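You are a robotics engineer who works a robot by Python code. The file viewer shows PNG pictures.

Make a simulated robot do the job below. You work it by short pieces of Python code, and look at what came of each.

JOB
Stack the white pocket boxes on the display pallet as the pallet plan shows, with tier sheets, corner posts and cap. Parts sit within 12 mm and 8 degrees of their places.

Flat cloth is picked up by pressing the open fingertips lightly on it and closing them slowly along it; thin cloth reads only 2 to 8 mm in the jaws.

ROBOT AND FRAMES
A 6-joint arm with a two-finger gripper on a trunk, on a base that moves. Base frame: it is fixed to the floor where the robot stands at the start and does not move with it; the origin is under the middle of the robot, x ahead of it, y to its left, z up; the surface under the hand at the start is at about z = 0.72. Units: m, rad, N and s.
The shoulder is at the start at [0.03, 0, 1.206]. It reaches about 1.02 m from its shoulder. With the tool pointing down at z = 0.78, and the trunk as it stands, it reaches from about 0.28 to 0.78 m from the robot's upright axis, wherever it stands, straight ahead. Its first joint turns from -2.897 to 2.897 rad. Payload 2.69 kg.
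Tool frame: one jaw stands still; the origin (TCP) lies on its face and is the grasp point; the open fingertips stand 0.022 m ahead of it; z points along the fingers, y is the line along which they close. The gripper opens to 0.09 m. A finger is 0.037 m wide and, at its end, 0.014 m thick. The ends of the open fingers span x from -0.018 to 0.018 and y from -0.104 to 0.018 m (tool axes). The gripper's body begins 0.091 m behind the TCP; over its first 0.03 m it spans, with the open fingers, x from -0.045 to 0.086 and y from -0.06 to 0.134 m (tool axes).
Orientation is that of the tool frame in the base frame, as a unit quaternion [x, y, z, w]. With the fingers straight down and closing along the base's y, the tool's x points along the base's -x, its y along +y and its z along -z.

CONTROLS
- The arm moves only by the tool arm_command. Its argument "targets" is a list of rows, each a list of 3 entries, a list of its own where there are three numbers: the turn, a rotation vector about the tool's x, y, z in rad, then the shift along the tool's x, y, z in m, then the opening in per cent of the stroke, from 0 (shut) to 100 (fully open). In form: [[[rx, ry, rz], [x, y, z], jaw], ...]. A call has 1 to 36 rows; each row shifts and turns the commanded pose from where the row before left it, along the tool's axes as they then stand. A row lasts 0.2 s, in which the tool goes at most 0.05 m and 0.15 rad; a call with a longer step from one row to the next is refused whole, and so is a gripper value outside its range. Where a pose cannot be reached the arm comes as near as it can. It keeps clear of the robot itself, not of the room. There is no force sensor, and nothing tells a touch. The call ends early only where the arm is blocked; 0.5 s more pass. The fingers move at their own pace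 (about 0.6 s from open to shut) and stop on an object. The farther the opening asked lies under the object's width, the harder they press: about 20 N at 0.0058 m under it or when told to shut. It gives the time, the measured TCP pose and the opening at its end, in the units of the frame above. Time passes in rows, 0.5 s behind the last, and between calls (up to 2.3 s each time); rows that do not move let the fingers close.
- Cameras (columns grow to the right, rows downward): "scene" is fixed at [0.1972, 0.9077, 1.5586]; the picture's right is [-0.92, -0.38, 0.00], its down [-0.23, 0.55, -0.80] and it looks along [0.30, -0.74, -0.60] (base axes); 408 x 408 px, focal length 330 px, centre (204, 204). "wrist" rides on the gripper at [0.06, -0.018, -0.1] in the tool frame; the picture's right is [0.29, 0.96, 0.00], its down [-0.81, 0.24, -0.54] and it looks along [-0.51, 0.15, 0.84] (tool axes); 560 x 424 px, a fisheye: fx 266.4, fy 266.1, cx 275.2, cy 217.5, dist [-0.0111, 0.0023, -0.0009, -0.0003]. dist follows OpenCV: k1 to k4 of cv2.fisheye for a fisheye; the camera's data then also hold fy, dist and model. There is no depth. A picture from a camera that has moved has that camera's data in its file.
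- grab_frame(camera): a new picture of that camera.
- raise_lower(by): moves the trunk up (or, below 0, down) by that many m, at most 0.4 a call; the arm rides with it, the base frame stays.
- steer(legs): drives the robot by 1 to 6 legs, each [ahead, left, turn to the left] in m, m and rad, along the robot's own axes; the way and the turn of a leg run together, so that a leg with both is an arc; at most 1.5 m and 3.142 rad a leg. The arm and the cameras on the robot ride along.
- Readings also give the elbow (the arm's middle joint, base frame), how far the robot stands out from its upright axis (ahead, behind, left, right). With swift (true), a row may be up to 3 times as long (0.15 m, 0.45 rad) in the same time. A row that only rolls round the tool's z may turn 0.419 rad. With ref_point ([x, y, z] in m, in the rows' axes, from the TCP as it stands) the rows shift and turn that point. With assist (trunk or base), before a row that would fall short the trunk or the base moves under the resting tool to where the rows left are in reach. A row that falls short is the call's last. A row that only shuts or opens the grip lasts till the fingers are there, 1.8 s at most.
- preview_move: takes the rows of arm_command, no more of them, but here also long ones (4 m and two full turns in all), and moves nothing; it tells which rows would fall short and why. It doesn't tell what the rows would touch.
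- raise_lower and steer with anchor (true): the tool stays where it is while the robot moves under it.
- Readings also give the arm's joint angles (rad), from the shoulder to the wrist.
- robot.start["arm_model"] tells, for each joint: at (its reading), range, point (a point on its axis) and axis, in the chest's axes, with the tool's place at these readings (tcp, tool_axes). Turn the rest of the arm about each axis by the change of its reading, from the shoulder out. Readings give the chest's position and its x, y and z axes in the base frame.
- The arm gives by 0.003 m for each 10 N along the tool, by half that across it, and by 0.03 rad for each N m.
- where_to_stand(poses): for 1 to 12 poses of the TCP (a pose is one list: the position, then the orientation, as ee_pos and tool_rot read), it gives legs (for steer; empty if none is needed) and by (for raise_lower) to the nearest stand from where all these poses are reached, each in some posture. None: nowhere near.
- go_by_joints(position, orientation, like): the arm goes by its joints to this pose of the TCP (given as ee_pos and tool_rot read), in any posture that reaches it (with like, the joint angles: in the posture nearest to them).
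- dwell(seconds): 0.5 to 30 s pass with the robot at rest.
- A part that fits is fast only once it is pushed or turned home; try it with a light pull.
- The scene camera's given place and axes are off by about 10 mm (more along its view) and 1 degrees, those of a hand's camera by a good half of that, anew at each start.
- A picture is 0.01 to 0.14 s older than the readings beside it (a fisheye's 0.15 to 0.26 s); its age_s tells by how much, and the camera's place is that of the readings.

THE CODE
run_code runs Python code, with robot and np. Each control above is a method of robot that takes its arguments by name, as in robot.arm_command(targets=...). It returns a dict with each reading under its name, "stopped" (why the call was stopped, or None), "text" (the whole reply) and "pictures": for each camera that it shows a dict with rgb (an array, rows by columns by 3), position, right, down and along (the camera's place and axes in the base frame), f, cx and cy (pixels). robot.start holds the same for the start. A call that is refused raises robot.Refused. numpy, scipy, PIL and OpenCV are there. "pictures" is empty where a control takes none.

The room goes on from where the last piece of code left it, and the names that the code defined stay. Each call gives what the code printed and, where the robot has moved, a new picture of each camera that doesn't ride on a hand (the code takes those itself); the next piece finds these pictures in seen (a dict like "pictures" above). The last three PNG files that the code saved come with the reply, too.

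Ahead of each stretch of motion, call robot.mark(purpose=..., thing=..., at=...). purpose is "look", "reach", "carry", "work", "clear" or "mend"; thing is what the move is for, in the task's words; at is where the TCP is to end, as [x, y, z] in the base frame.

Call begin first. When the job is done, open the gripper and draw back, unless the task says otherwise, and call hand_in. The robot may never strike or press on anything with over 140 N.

Request:
begin()

```text
The code runs in /workdir/runs/start0.
time: 0.0
ee_pos: [0.4441, -0.2928, 1.1508]
tool_rot: [0.001, 1.0, 0.001, -0.001]
width: 0.0898
joint angles: [0.618, 0.346, 0.0, 1.84, 0.0, 0.956, -0.618]
elbow: [0.1716, -0.0991, 1.5769]
trunk travel left (down, up): [-0.275, 0.265]
robot x, y, heading: [0.0004, -0.0028, -0.0]
stands out: [0.505, 0.27, 0.27, 0.4]
chest position: [0.0028, -0.0012, 1.2058]
chest axes: [[1.0, 0.0, -0.0023], [0.0, 1.0, 0.0014], [0.0023, -0.0014, 1.0]]
at 0 s; pictures: scene
```

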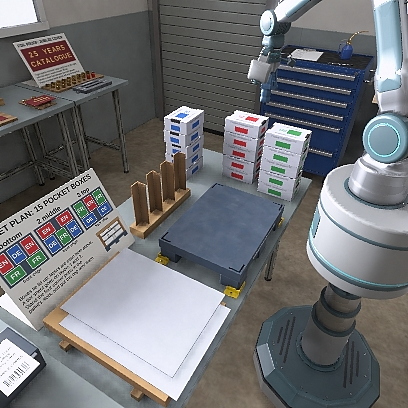

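```python
import numpy as np, json
from PIL import Image
print(robot.start.keys())
print(robot.start['arm_model'])
r=robot.grab_frame(camera='scene'); 
p=r['pictures']['scene']; print({k:v for k,v in p.items() if k!='rgb'})
Image.fromarray(p['rgb']).resize((1224,1224),Image.LANCZOS).save('s.png')
S0=p
r=robot.grab_frame(camera='wrist'); 
p=r['pictures']['wrist']; print({k:v for k,v in p.items() if k!='rgb'})
W0=p
Image.fromarray(p['rgb']).resize((1120,848),Image.LANCZOS).save('w.png')
print(r['text'])
```

```text
dict_keys(['stopped', 'text', 'time', 'ee_pos', 'tool_rot', 'width', 'joint angles', 'elbow', 'trunk travel left (down, up)', 'robot x, y, heading', 'stands out', 'chest position', 'chest axes', 'pictures', 'arm_model'])
{'at': [0.61715, 0.34523, 0.0, 1.83888, 0.00035, 0.95644, -0.61732], 'range': [[-2.86234, 2.86234], [-1.46608, 2.05949], [0.0, 0.0], [0.03491, 2.56563], [-2.86234, 2.86234], [-2.00713, 2.00713], [-3.00197, 3.00197]], 'point': [[0.0276, 0.0014, -0.1724], [0.0272, 0.0017, 0.0007], [0.0605, -0.022, 0.1153], [0.1686, -0.0988, 0.3695], [0.2672, -0.1687, 0.3332], [0.4373, -0.2894, 0.1872], [0.4375, -0.2895, 0.1172]], 'axis': [[0.0023, -0.0014, -1.0], [0.5787, 0.8156, 0.0002], [0.0, 0.0, 0.0], [0.5787, 0.8156, 0.0002], [0.6683, -0.474, -0.5733], [0.5789, 0.8154, 0.0006], [0.0035, -0.0018, -1.0]], 'slides': [False, False, False, False, False, False, False], 'tcp': [0.4381, -0.2898, -0.0508], 'tool_axes': [[-1.0, 0.0, -0.0035], [0.0, 1.0, -0.0018], [0.0035, -0.0018, -1.0]]}
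{'position': array([0.1972, 0.9077, 1.5586]), 'right': array([-0.9247, -0.3807,  0.    ]), 'down': array([-0.2281,  0.554 , -0.8007]), 'along': array([ 0.3049, -0.7404, -0.5991]), 'f': 330.4, 'cx': 204.0, 'cy': 204.0, 'age_s': 0.1}
{'position': array([ 0.383 , -0.3118,  1.2511]), 'right': array([-0.289 ,  0.9573,  0.0017]), 'down': array([0.8087, 0.2432, 0.5356]), 'along': array([ 0.5122,  0.1561, -0.8445]), 'f': 266.4, 'cx': 275.2, 'cy': 217.5, 'fy': 266.1, 'dist': array([-0.0111,  0.0023, -0.0009, -0.0003]), 'model': 'fisheye', 'age_s': 0.238}
taken
at 0 s; pictures: s.png, w.png
```

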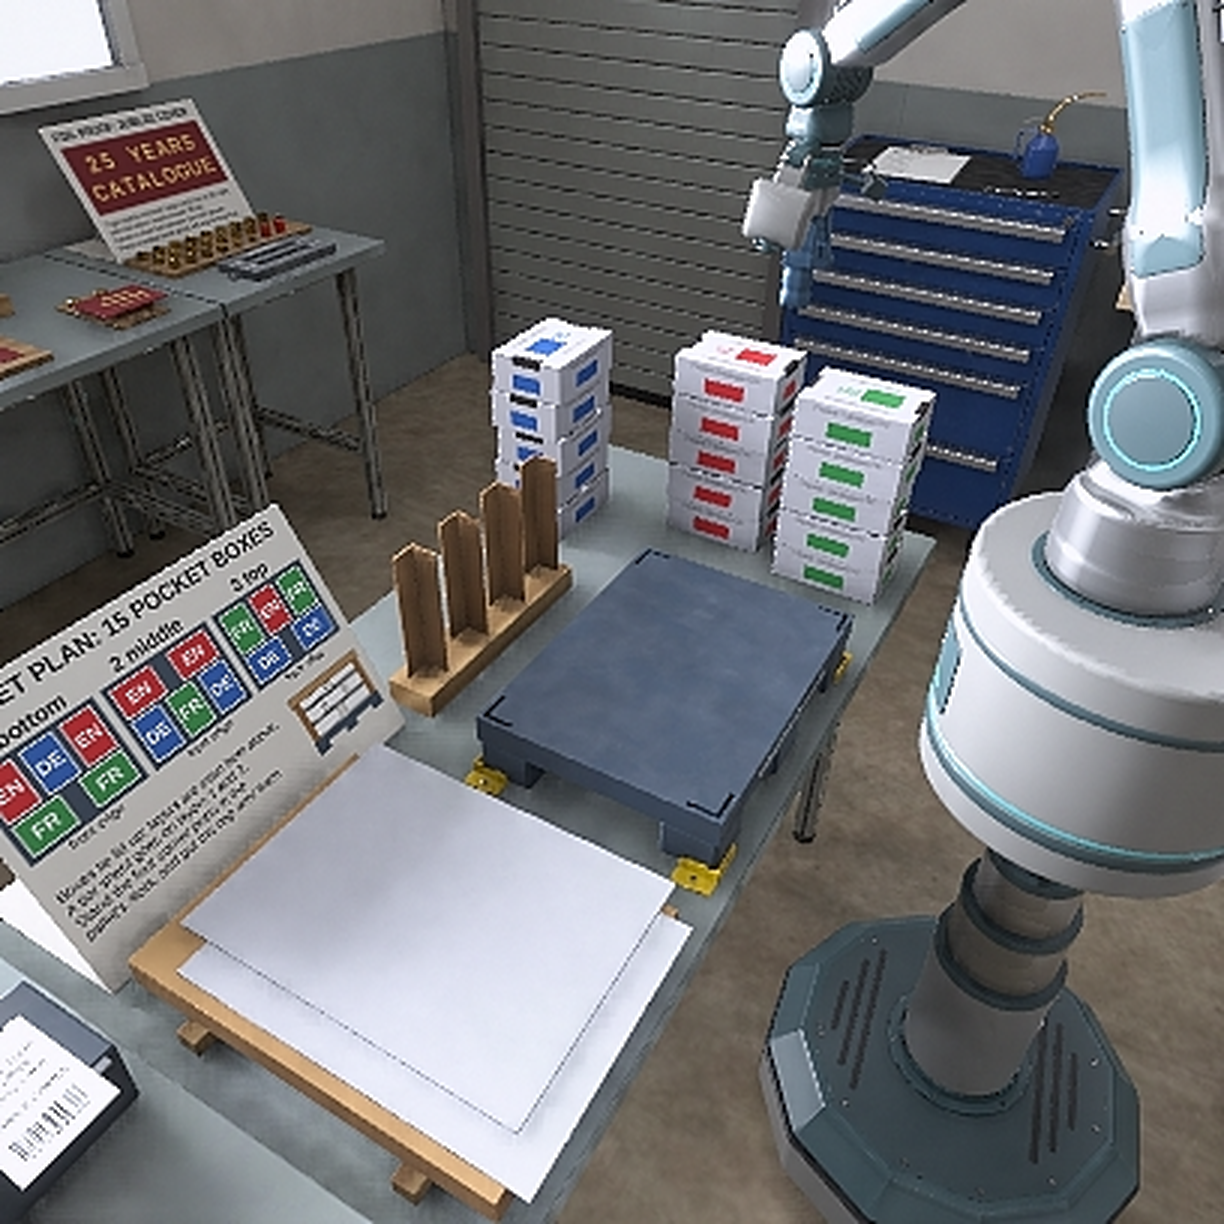

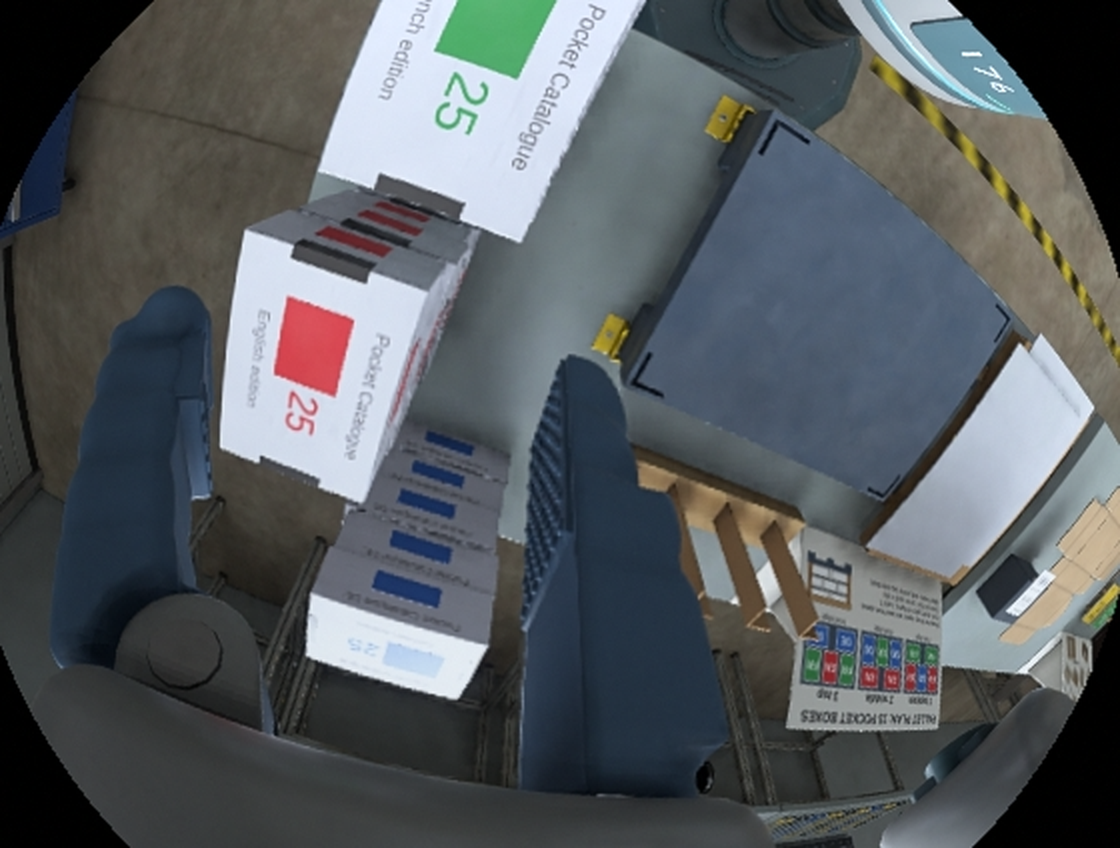

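```python
import cv2
def grab(cam,n=4):
    ps=[robot.grab_frame(camera=cam)['pictures'][cam] for i in range(n)]
    p=dict(ps[-1]); p['rgb']=np.mean([q['rgb'].astype(float) for q in ps],0).round().astype(np.uint8)
    return p
S0=grab('scene',8); W0=grab('wrist',8)
def crop(p,x0,y0,x1,y1,s,name,rot=0):
    im=Image.fromarray(p['rgb'][y0:y1,x0:x1]).resize((int((x1-x0)*s),int((y1-y0)*s)),Image.BICUBIC)
    if rot: im=im.rotate(rot,expand=True,resample=Image.BICUBIC)
    im.save(name)
crop(S0,0,160,150,340,7,'a.png',-28)
crop(W0,385,255,485,375,10,'b.png',180)
crop(S0,120,95,320,310,6,'c.png')
```

```text
at 0 s; pictures: a.png, b.png, c.png
```

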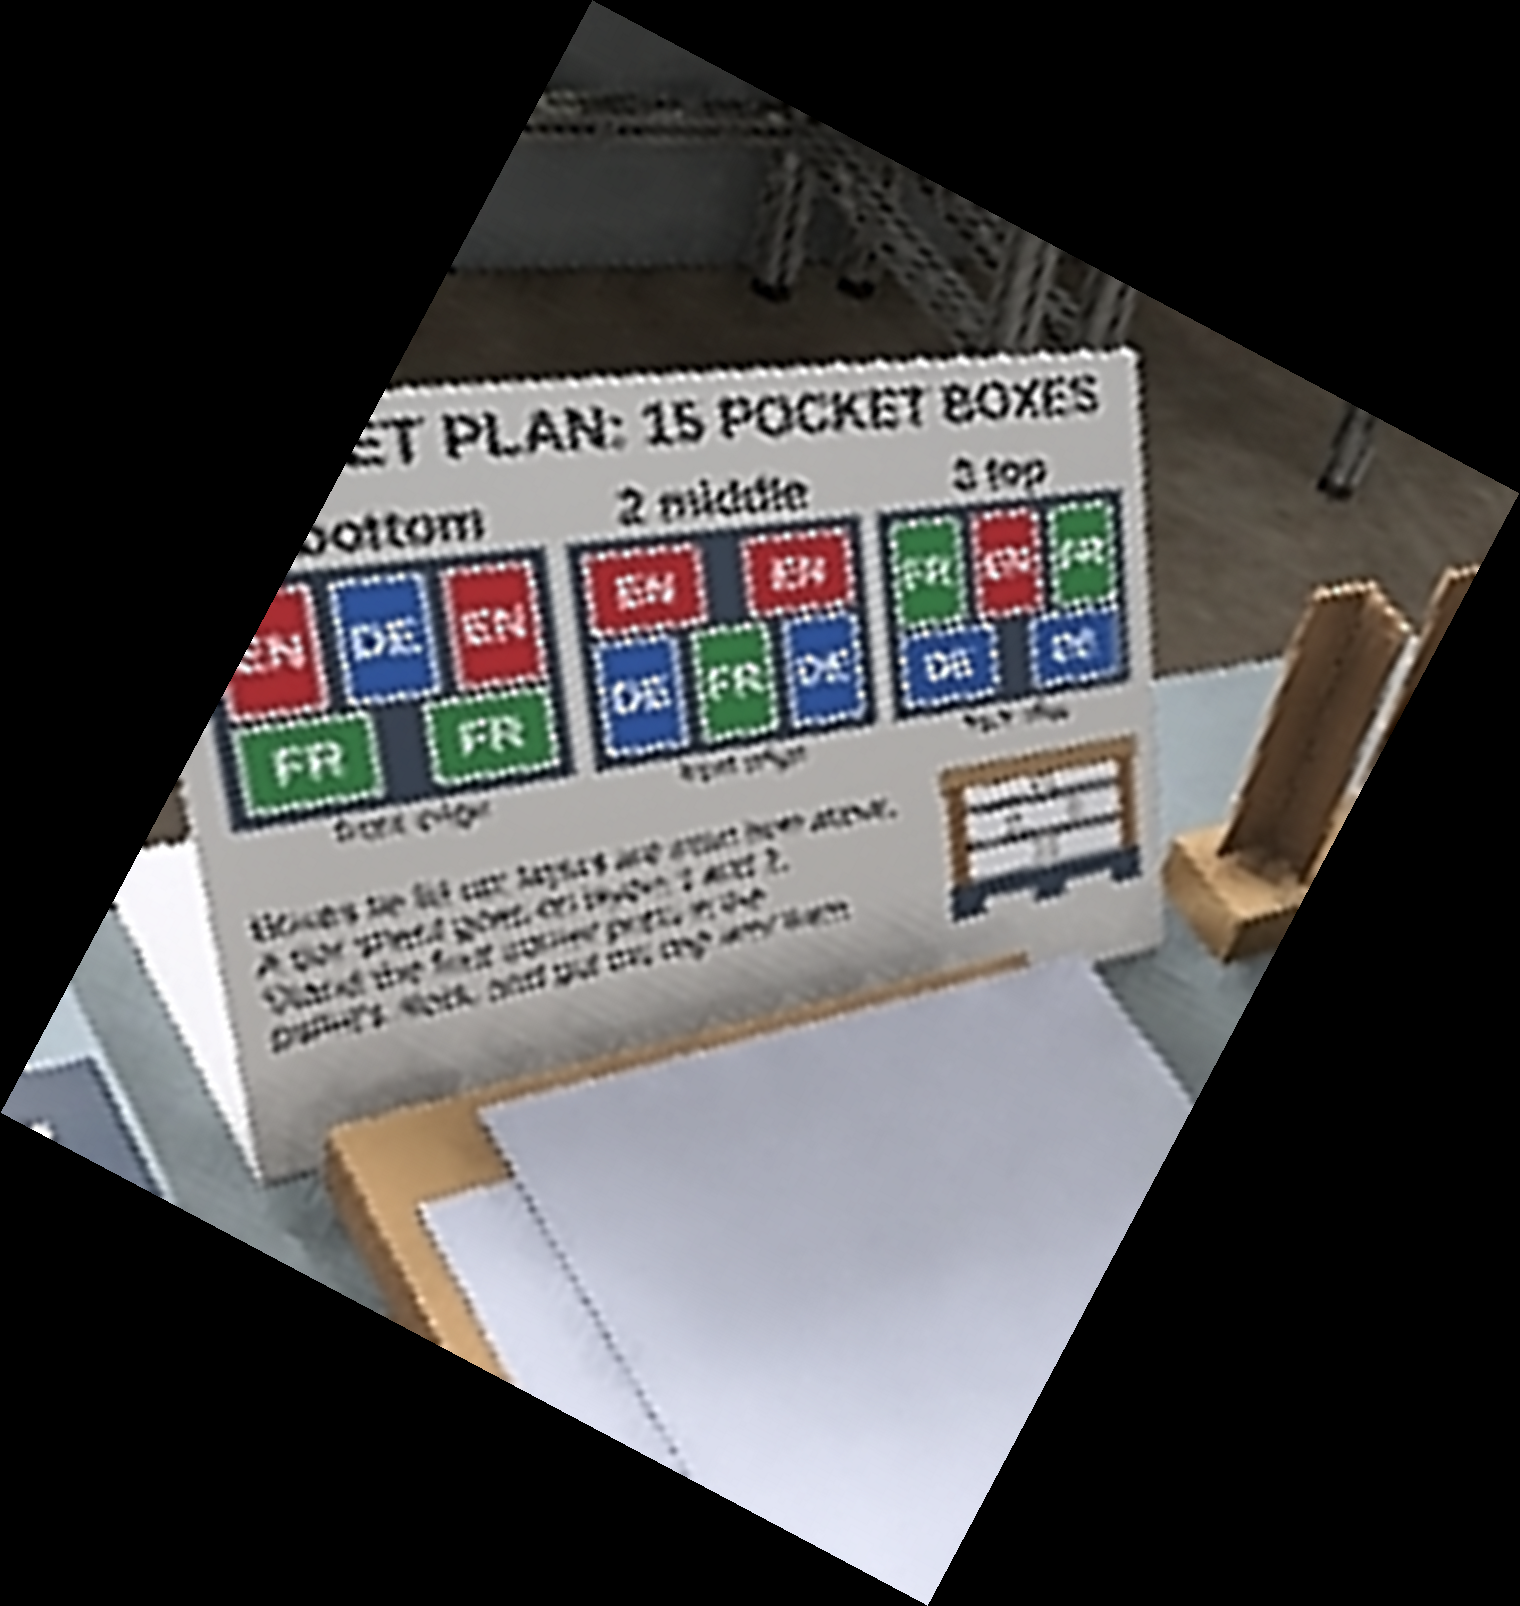

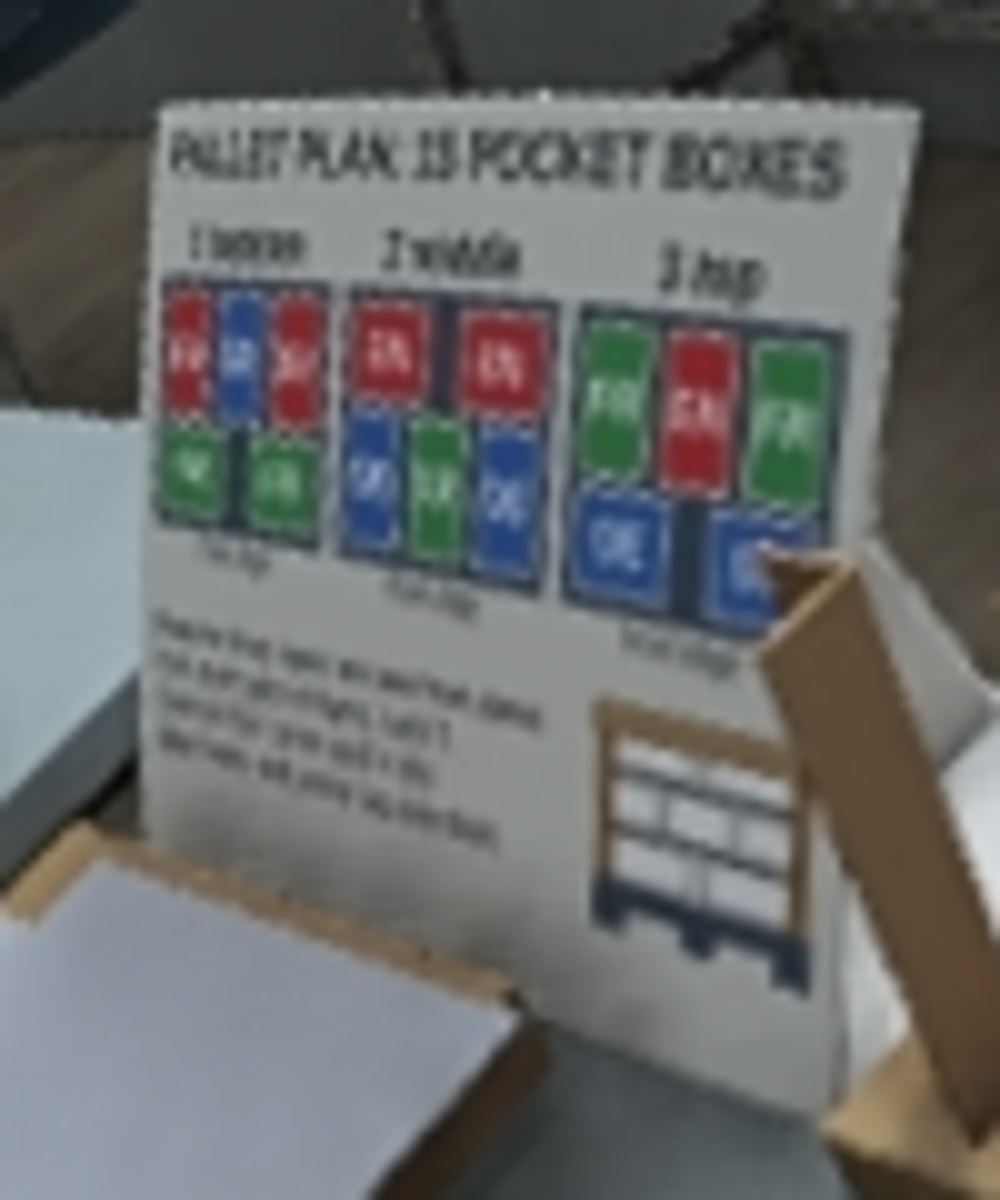

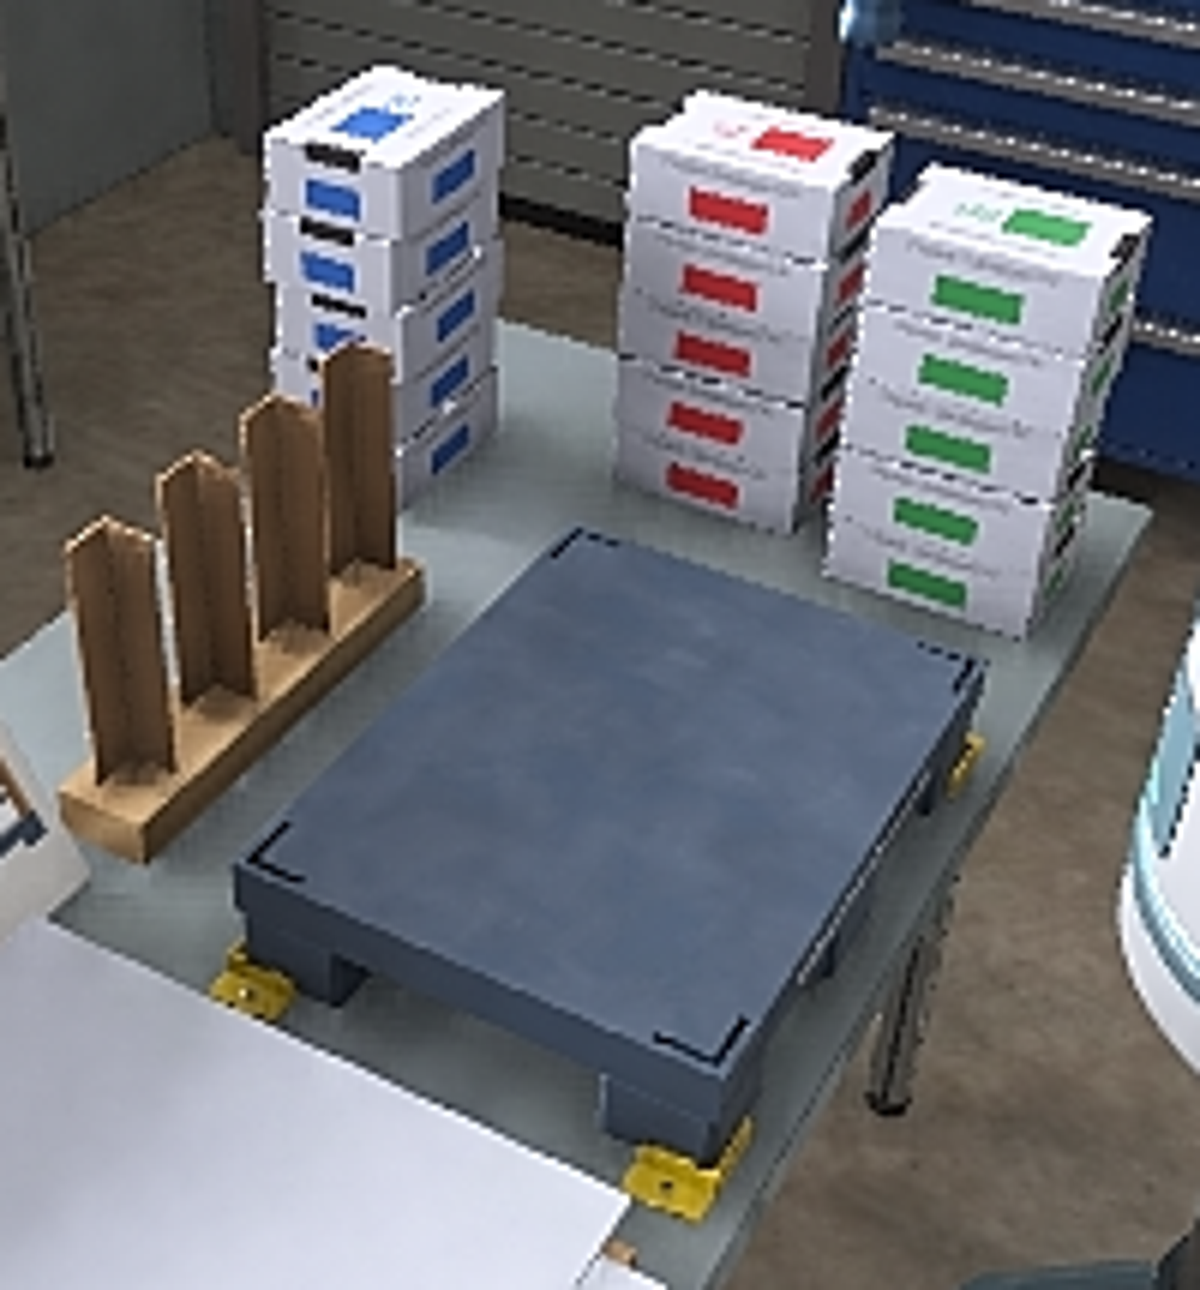

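```python
from PIL import ImageDraw
from scipy.spatial.transform import Rotation as Rot
def cropg(p,x0,y0,x1,y1,s,name,pts=None,step=10,gamma=1.0):
    a=p['rgb'][y0:y1,x0:x1]
    if gamma!=1: a=(255*(a/255.)**gamma).astype(np.uint8)
    im=Image.fromarray(a).resize((int((x1-x0)*s),int((y1-y0)*s)),Image.BICUBIC)
    d=ImageDraw.Draw(im)
    for x in range((x0//step+1)*step,x1,step):
        X=(x-x0+0.5)*s; d.line([(X,0),(X,8)],fill=(255,255,0)); d.text((X+2,8),str(x),fill=(255,255,0))
    for y in range((y0//step+1)*step,y1,step):
        Y=(y-y0+0.5)*s; d.line([(0,Y),(8,Y)],fill=(255,255,0)); d.text((10,Y-4),str(y),fill=(255,255,0))
    if pts is not None:
        for q in pts:
            X=(q[0]-x0+0.5)*s;Y=(q[1]-y0+0.5)*s
            d.line([(X-5,Y),(X+5,Y)],fill=(255,0,255)); d.line([(X,Y-5),(X,Y+5)],fill=(255,0,255))
    im.save(name)
cropg(W0,280,30,560,330,5,'a.png',gamma=0.8)
cropg(W0,90,0,330,360,4,'b.png')
cropg(S0,30,230,260,408,6,'c.png')
```

```text
at 0 s; pictures: a.png, b.png, c.png
```

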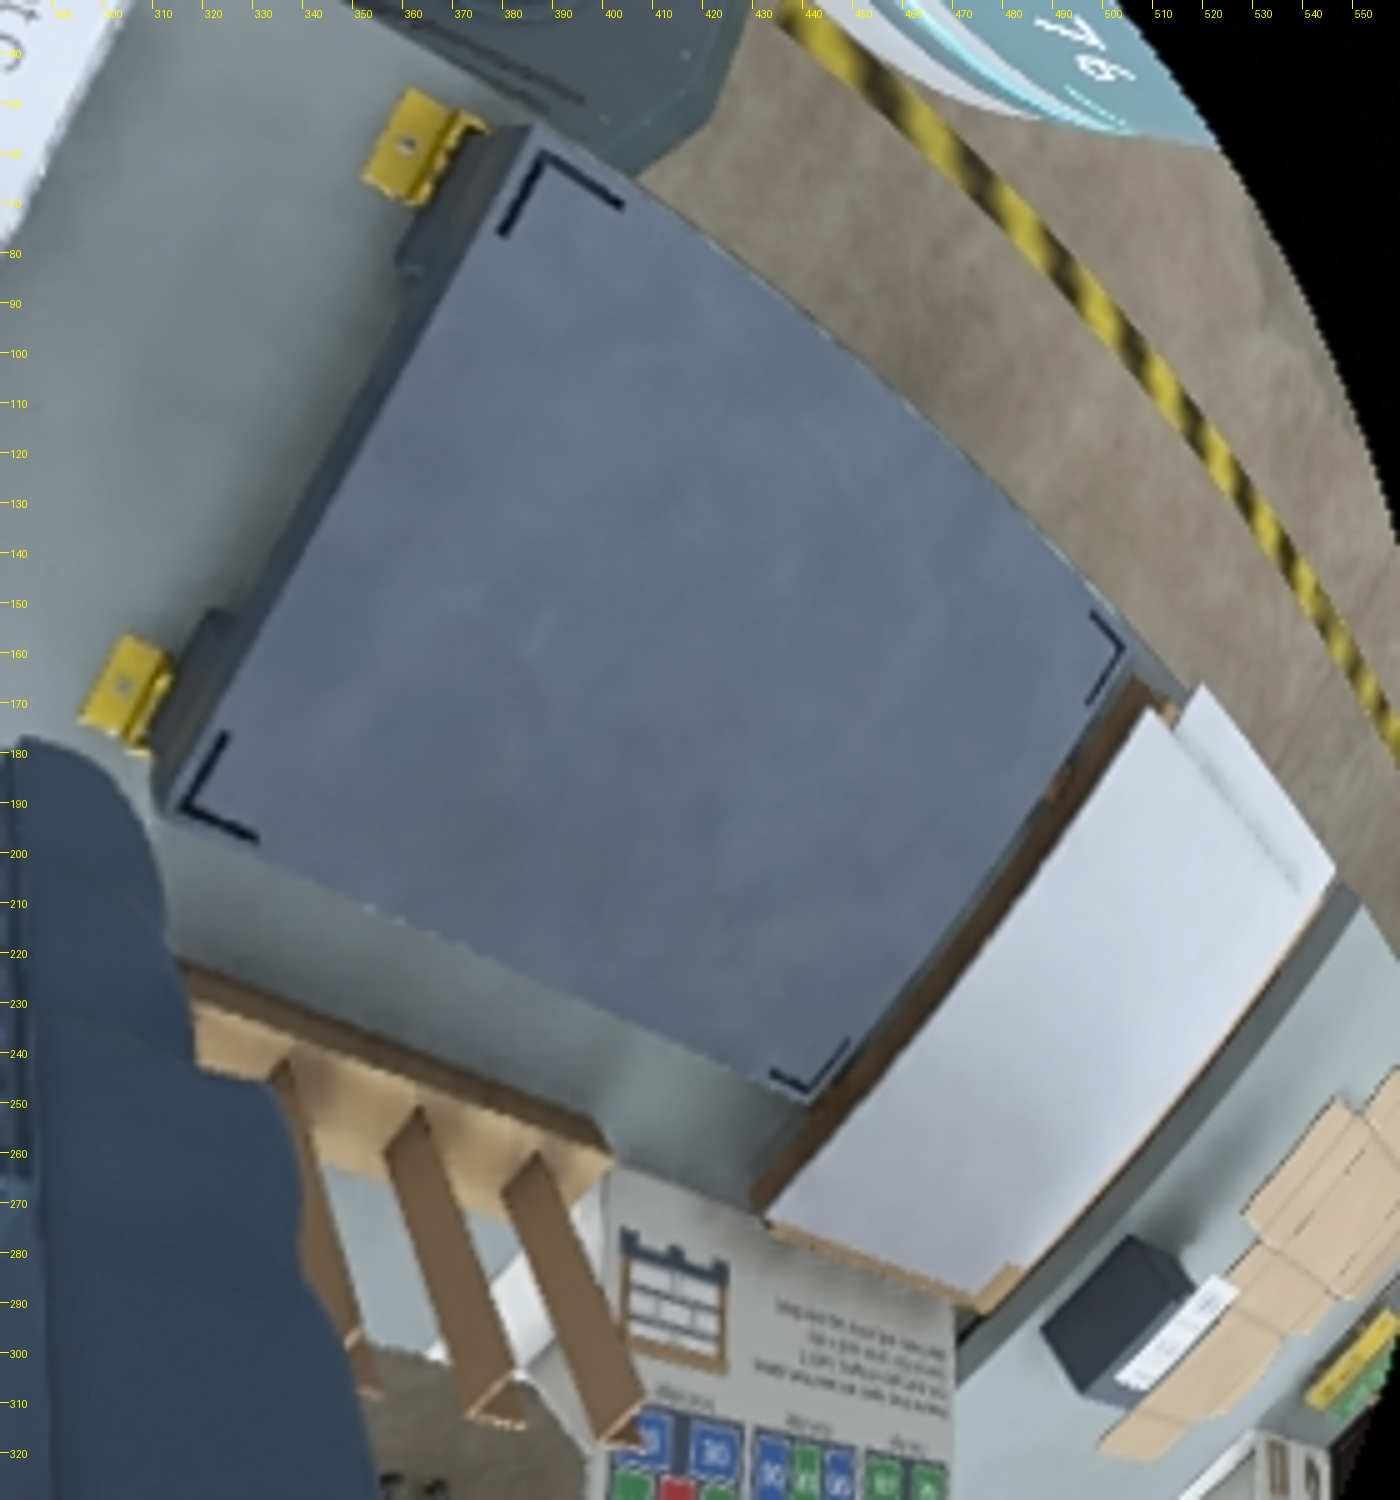

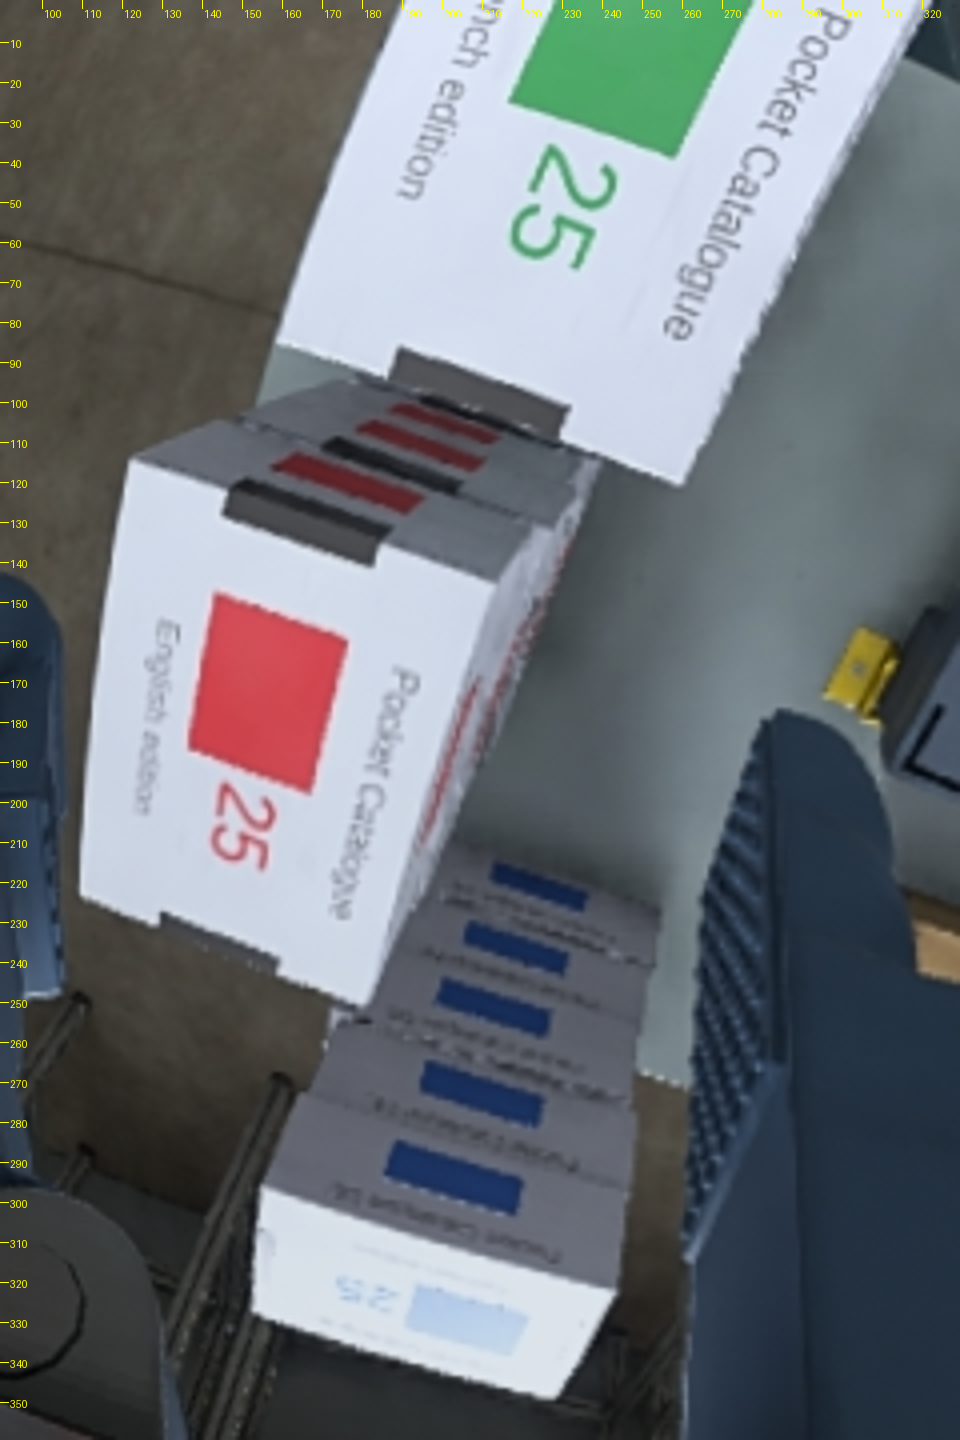

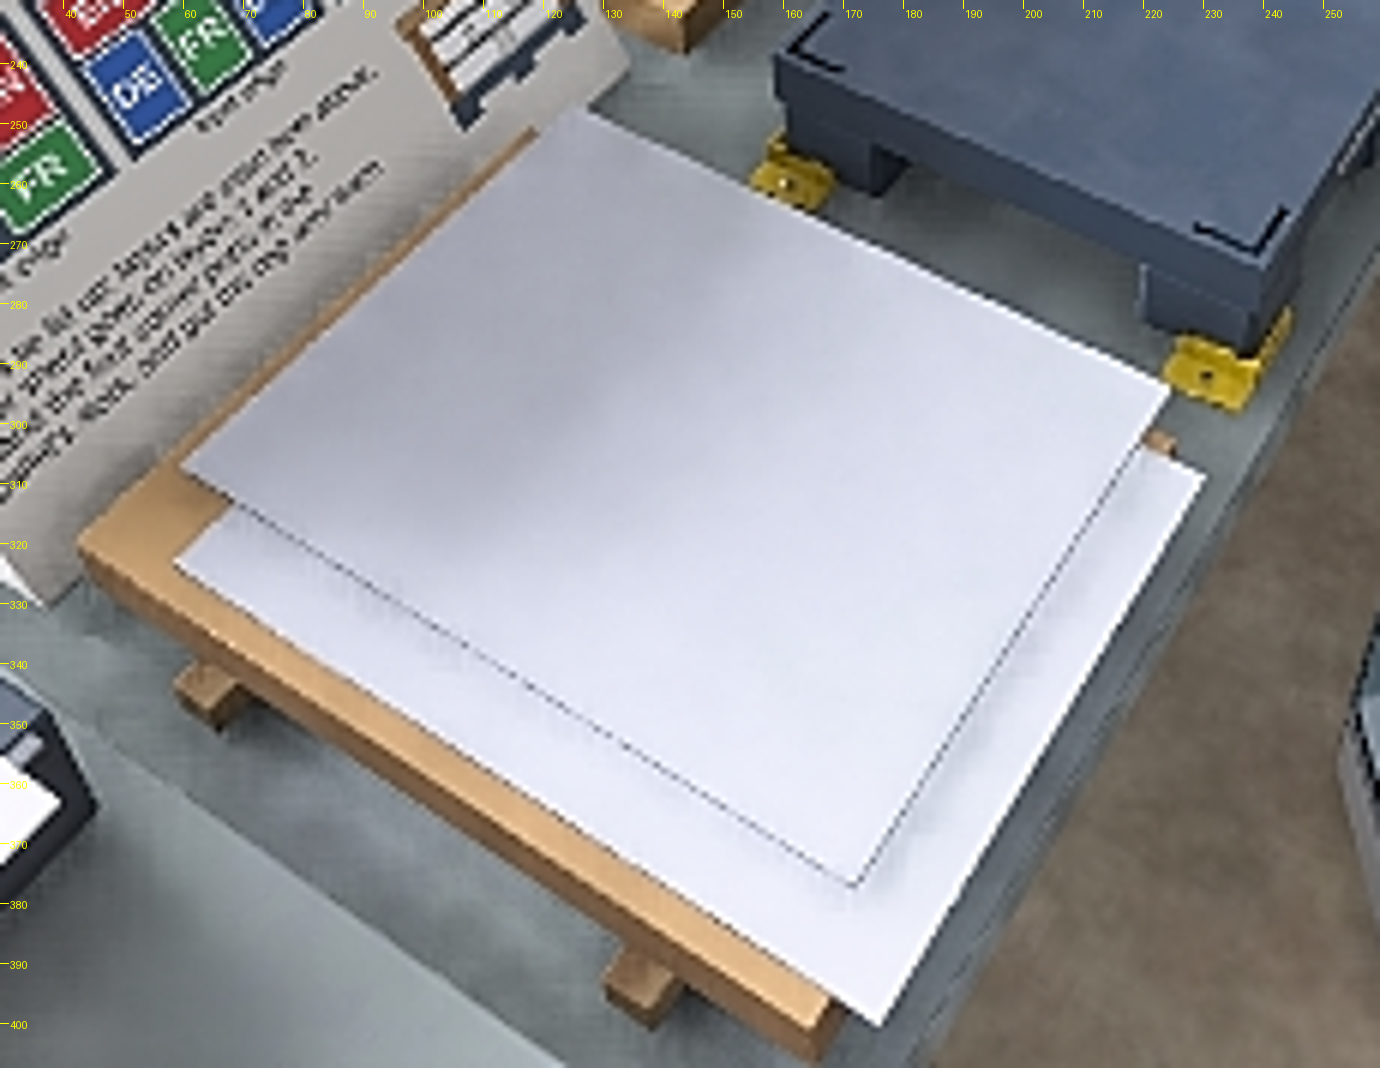

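```python
def camR(p): 
    R=np.array([p['right'],p['down'],p['along']]).T
    u,s,vt=np.linalg.svd(R); return u@vt
def ray_cam(p,uv):
    u,v=uv
    if p.get('model')=='fisheye':
        x=(u-p['cx'])/p['f']; y=(v-p['cy'])/p['fy']; td=np.hypot(x,y); k=p['dist']; t=td
        for i in range(10): t=td/(1+k[0]*t**2+k[1]*t**4+k[2]*t**6+k[3]*t**8)
        s=np.sin(t)/max(td,1e-9); return np.array([x*s,y*s,np.cos(t)])
    d=np.array([(u-p['cx'])/p['f'],(v-p['cy'])/p['f'],1]); return d/np.linalg.norm(d)
def ray(p,uv): return np.array(p['position']),camR(p)@ray_cam(p,uv)
def proj(p,X):
    X=np.atleast_2d(X); c=(X-p['position'])@camR(p)
    if p.get('model')=='fisheye':
        r=np.hypot(c[:,0],c[:,1]); t=np.arctan2(r,c[:,2]); k=p['dist']
        td=t*(1+k[0]*t**2+k[1]*t**4+k[2]*t**6+k[3]*t**8)/np.maximum(r,1e-9)
        return np.c_[p['cx']+p['f']*c[:,0]*td,p['cy']+p['fy']*c[:,1]*td]
    return np.c_[p['cx']+p['f']*c[:,0]/c[:,2],p['cy']+p['f']*c[:,1]/c[:,2]]
def onz(p,uv,z):
    o,d=ray(p,uv); return o+d*(z-o[2])/d[2]
def tri(obs):
    A=np.zeros((3,3));b=np.zeros(3)
    for p,uv in obs:
        o,d=ray(p,uv);M=np.eye(3)-np.outer(d,d);A+=M;b+=M@o
    X=np.linalg.solve(A,b)
    return X,[np.round(proj(p,X)[0]-uv,1) for p,uv in obs]
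np.set_printoptions(precision=4,suppress=True,linewidth=150)
def cs(x,y): return (120+x/6-.5,95+y/6-.5)
def cs2(x,y): return (30+x/6-.5,230+y/6-.5)
def wa(x,y): return (280+x/5-.5,30+y/5-.5)
def wb(x,y): return (90+x/4-.5,y/4-.5)
pairs={'slotFR':(cs(973,660),wa(546,155)),'slotBR':(cs(580,534),wa(186,806)),'slotBL':(cs(252,861),wa(808,1090)),'slotFL':(cs(719,1059),wa(1121,648)),
'red_nearL':(cs(836,188),wb(497,582)),'red_farL':(cs(632,138),wb(368,1006)),'red_nearR':(cs(893,135),wb(130,458)),'red_farR':(cs(696,92),wb(80,897)),
'gr_farL':(cs(873,222),wb(683,486)),'gr_farR':(cs(930,167),wb(276,343)),
'bl_nearL':(cs(389,165),wb(616,1293)),'bl_nearR':(cs(504,92),wb(260,1186)),'bl_farL':(cs(265,137),wb(557,1399)),'bl_farR':(cs(388,66),wb(252,1311)),
'sh1FR':(cs2(1172,388),wa(1150,706)),'sh1BR':(cs2(581,108),wa(765,1214)),'sh2FR':(cs2(1206,477),wa(1202,684)),'sh2FL':(cs2(880,1026),wa(1337,870)),'capBL':(cs2(77,541),wa(985,1312)),
'yFR':(cs2(1207,375),None),'post1':(cs(104,517),wa(646,1398))}
for k,(a,b) in pairs.items():
    if b is None: continue
    X,e=tri([(S0,a),(W0,b)]); print(k,X,e)
```

```text
slotFR [ 0.3035 -0.1363  0.8035] [array([0.9, 0. ]), array([-0.4,  1.8])]
slotBR [ 0.5807 -0.1706  0.8051] [array([1.4, 0.8]), array([-0.8,  3.3])]
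slotBL [0.6312 0.207  0.8016] [array([2.3, 1.6]), array([-0.9,  3.5])]
slotFL [0.3508 0.2412 0.8001] [array([1.8, 0.4]), array([-0.7,  2.1])]
red_nearL [ 0.4708 -0.3469  1.0081] [array([0.5, 0.2]), array([-0.4,  2.1])]
red_farL [ 0.6207 -0.3652  1.0083] [array([1.1, 1.4]), array([-1.6,  5.5])]
red_nearR [ 0.4573 -0.4487  1.01  ] [array([0.2, 0.1]), array([-0.1,  1. ])]
red_farR [ 0.6079 -0.4688  1.0082] [array([0.8, 1. ]), array([-1.4,  4.3])]
gr_farL [ 0.4364 -0.31    1.0053] [array([0.3, 0.1]), array([-0.3,  1.5])]
gr_farR [ 0.4228 -0.4143  1.0053] [array([0.1, 0. ]), array([-0. ,  0.4])]
bl_nearL [ 0.7578 -0.2561  1.0039] [array([1.4, 2.5]), array([-1.9,  6.5])]
bl_nearR [ 0.7354 -0.4057  1.0077] [array([1., 2.]), array([-2. ,  5.6])]
bl_farL [ 0.8595 -0.2645  1.0045] [array([1.2, 2.6]), array([-1.7,  5.4])]
bl_farR [ 0.8347 -0.4142  1.0094] [array([0.9, 2.2]), array([-1.9,  4.9])]
sh1FR [0.3662 0.3195 0.7748] [array([2.5, 0.7]), array([-0.8,  2.7])]
sh1BR [0.7311 0.2715 0.7774] [array([2.3, 1.9]), array([-0.8,  3.2])]
sh2FR [0.3362 0.3589 0.7719] [array([2.4, 0.6]), array([-0.8,  2.3])]
sh2FL [0.3694 0.6299 0.7714] [array([3.6, 1.4]), array([-0.8,  2.4])]
capBL [0.7884 0.5881 0.7697] [array([3.8, 3.1]), array([-0.8,  3.4])]
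post1 [0.7547 0.1167 0.9305] [array([4.6, 5.1]), array([-2. ,  9.7])]
at 0 s; pictures: none, as the robot has not moved
```

```python
cropg(W0,135,75,245,150,12,'a.png',gamma=0.55)
cropg(W0,100,200,200,280,12,'b.png',gamma=0.55)
cropg(S0,155,100,320,205,9,'c.png',gamma=0.8)
```

```text
at 0 s; pictures: a.png, b.png, c.png
```

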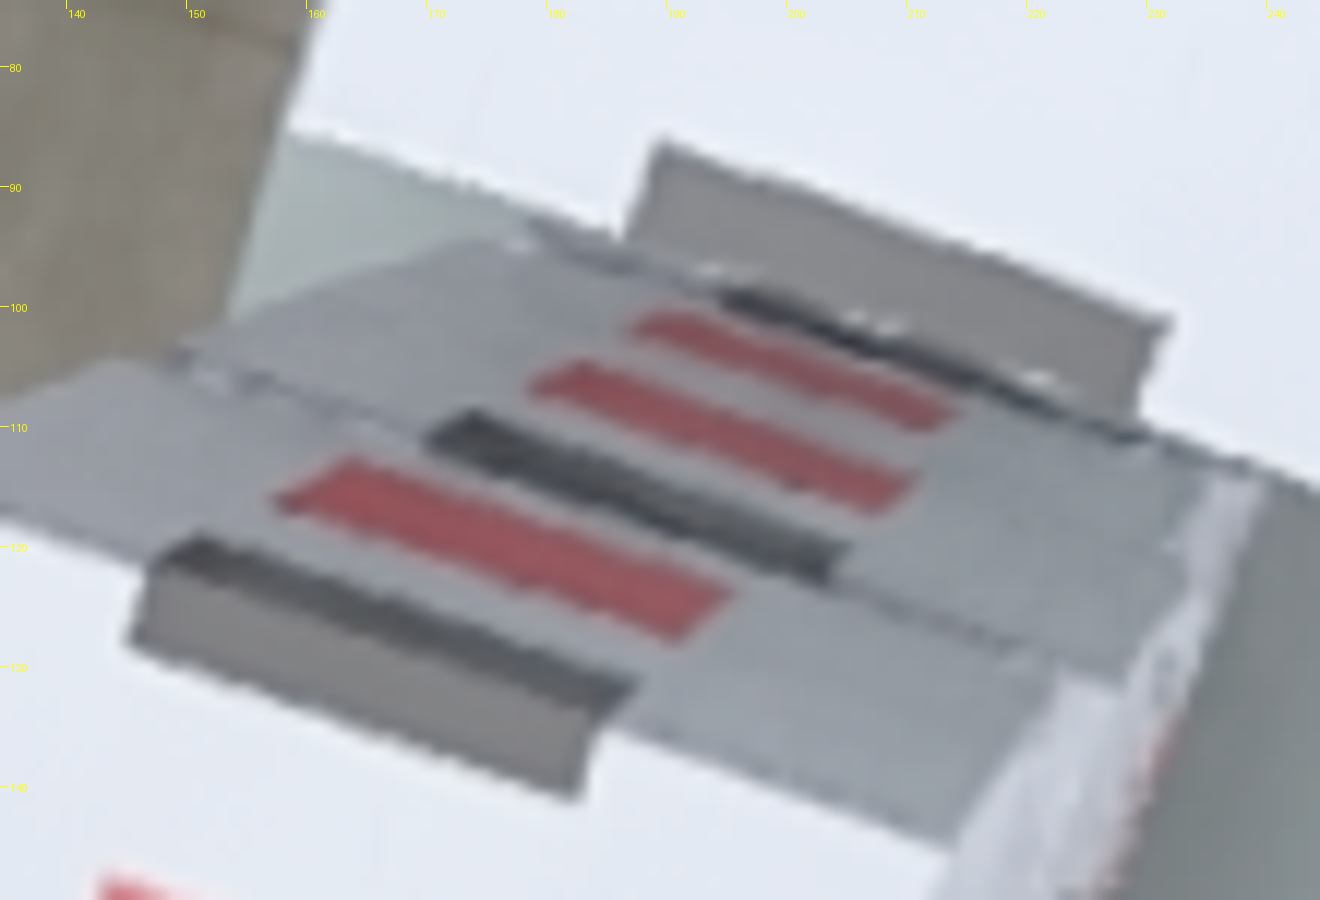

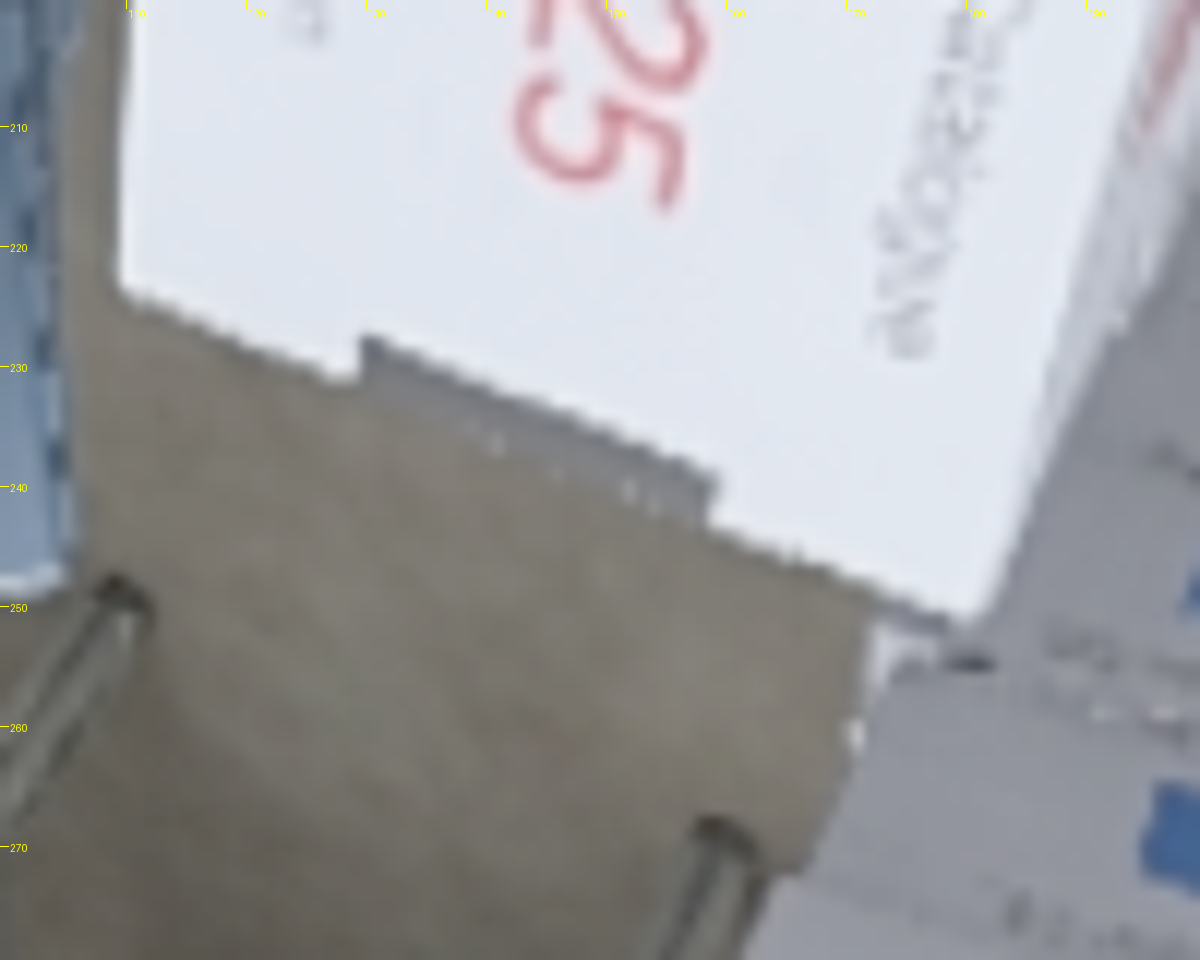

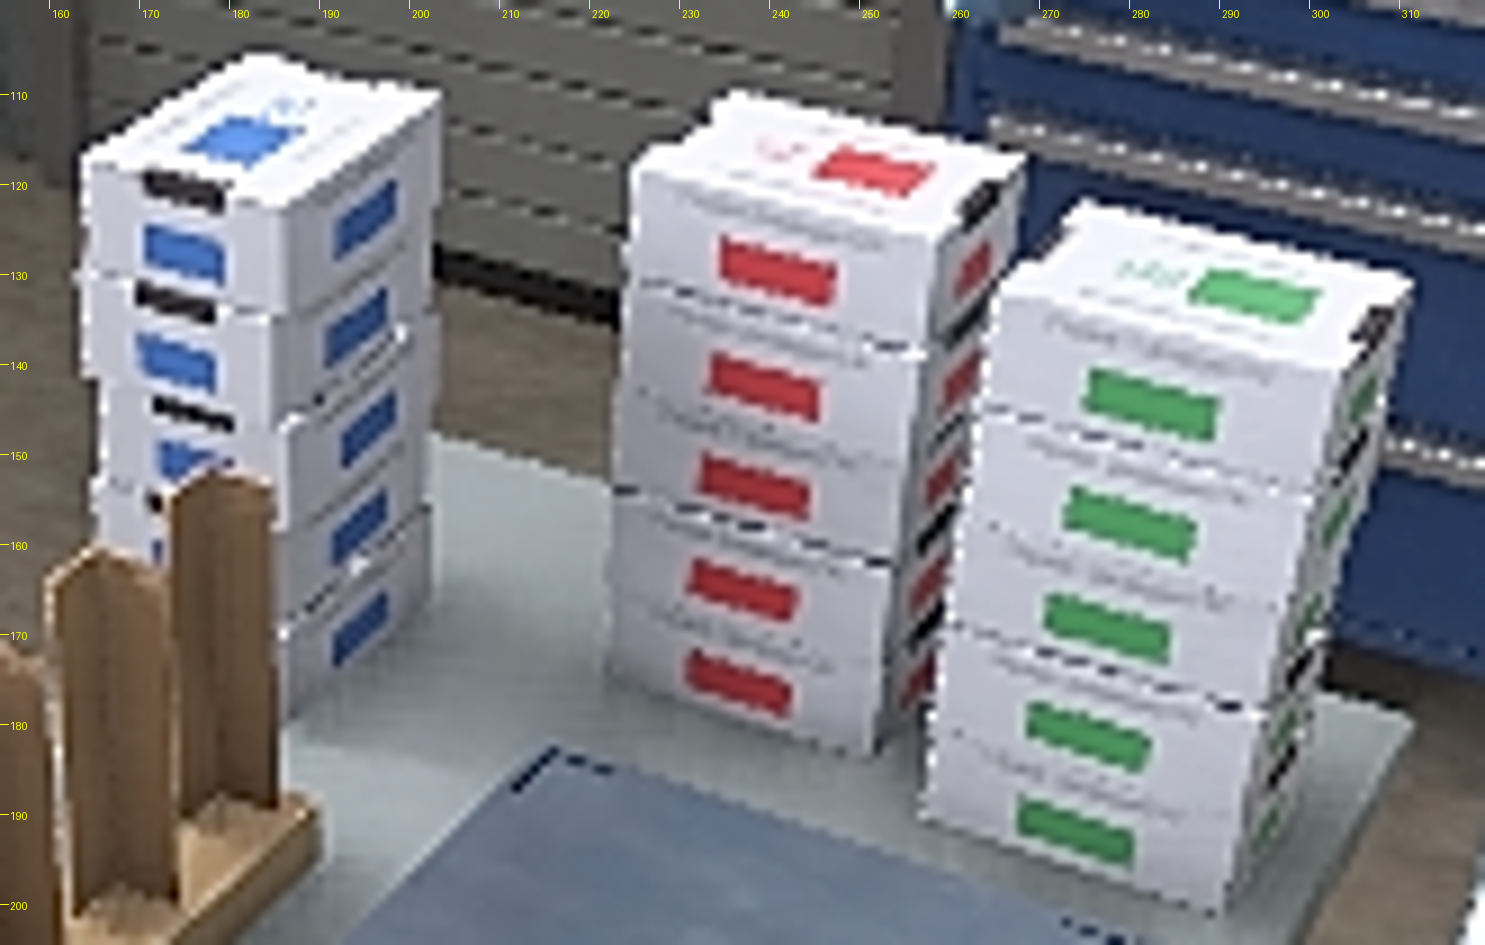

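```python
cropg(W0,10,125,150,385,5,'a.png',gamma=0.55)
cropg(W0,240,160,380,410,5,'b.png',gamma=0.55)
cropg(S0,235,0,310,115,10,'c.png',gamma=0.7)
st=robot.start
T_R=Rot.from_quat(st['tool_rot']).as_matrix(); T_p=np.array(st['ee_pos'])
camT=dict(W0); camT['position']=T_R.T@(W0['position']-T_p)
for k in ('right','down','along'): camT[k]=T_R.T@W0[k]
print({k:v for k,v in camT.items() if k!='rgb'})
def onx(uv,x):
    o,d=ray(camT,uv); return o+d*(x-o[0])/d[0]
for uv in [(88,143),(104,157),(105,200),(106,248),(97,249),(92,327),(283,178),(281,181),(285,265),(262,313)]:
    print(uv,[onx(uv,x) for x in (-0.018,0,0.018)])
```

```text
{'position': array([ 0.0613, -0.0189, -0.1002]), 'right': array([0.2909, 0.9567, 0.0008]), 'down': array([-0.8071,  0.2459, -0.5367]), 'along': array([-0.5136,  0.1554,  0.8438]), 'f': 266.4, 'cx': 275.2, 'cy': 217.5, 'fy': 266.1, 'dist': array([-0.0111,  0.0023, -0.0009, -0.0003]), 'model': 'fisheye', 'age_s': 0.238}
(88, 143) [array([-0.018 , -0.1456,  0.0679]), array([ 0.    , -0.1168,  0.0298]), array([ 0.018 , -0.0881, -0.0084])]
(104, 157) [array([-0.018 , -0.1182,  0.0512]), array([ 0.    , -0.0956,  0.0168]), array([ 0.018 , -0.0731, -0.0175])]
(105, 200) [array([-0.018 , -0.0876,  0.0046]), array([ 0.    , -0.072 , -0.0192]), array([ 0.018 , -0.0564, -0.043 ])]
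(106, 248) [array([-0.018 , -0.0685, -0.0274]), array([ 0.    , -0.0572, -0.0439]), array([ 0.018 , -0.046 , -0.0605])]
(97, 249) [array([-0.018 , -0.0719, -0.0296]), array([ 0.    , -0.0599, -0.0456]), array([ 0.018 , -0.0478, -0.0617])]
(92, 327) [array([-0.018 , -0.0563, -0.0637]), array([ 0.    , -0.0478, -0.072 ]), array([ 0.018 , -0.0393, -0.0803])]
(283, 178) [array([-0.018 ,  0.0114,  0.0904]), array([0.    , 0.0045, 0.0471]), array([ 0.018 , -0.0024,  0.0038])]
(281, 181) [array([-0.018 ,  0.0096,  0.0836]), array([0.    , 0.0031, 0.0419]), array([ 0.018 , -0.0033,  0.0001])]
(285, 265) [array([-0.018 ,  0.0099, -0.0089]), array([ 0.    ,  0.0033, -0.0297]), array([ 0.018 , -0.0032, -0.0504])]
(262, 313) [array([-0.018 , -0.    , -0.0391]), array([ 0.    , -0.0043, -0.053 ]), array([ 0.018 , -0.0086, -0.0668])]
at 0 s; pictures: a.png, b.png, c.png
```

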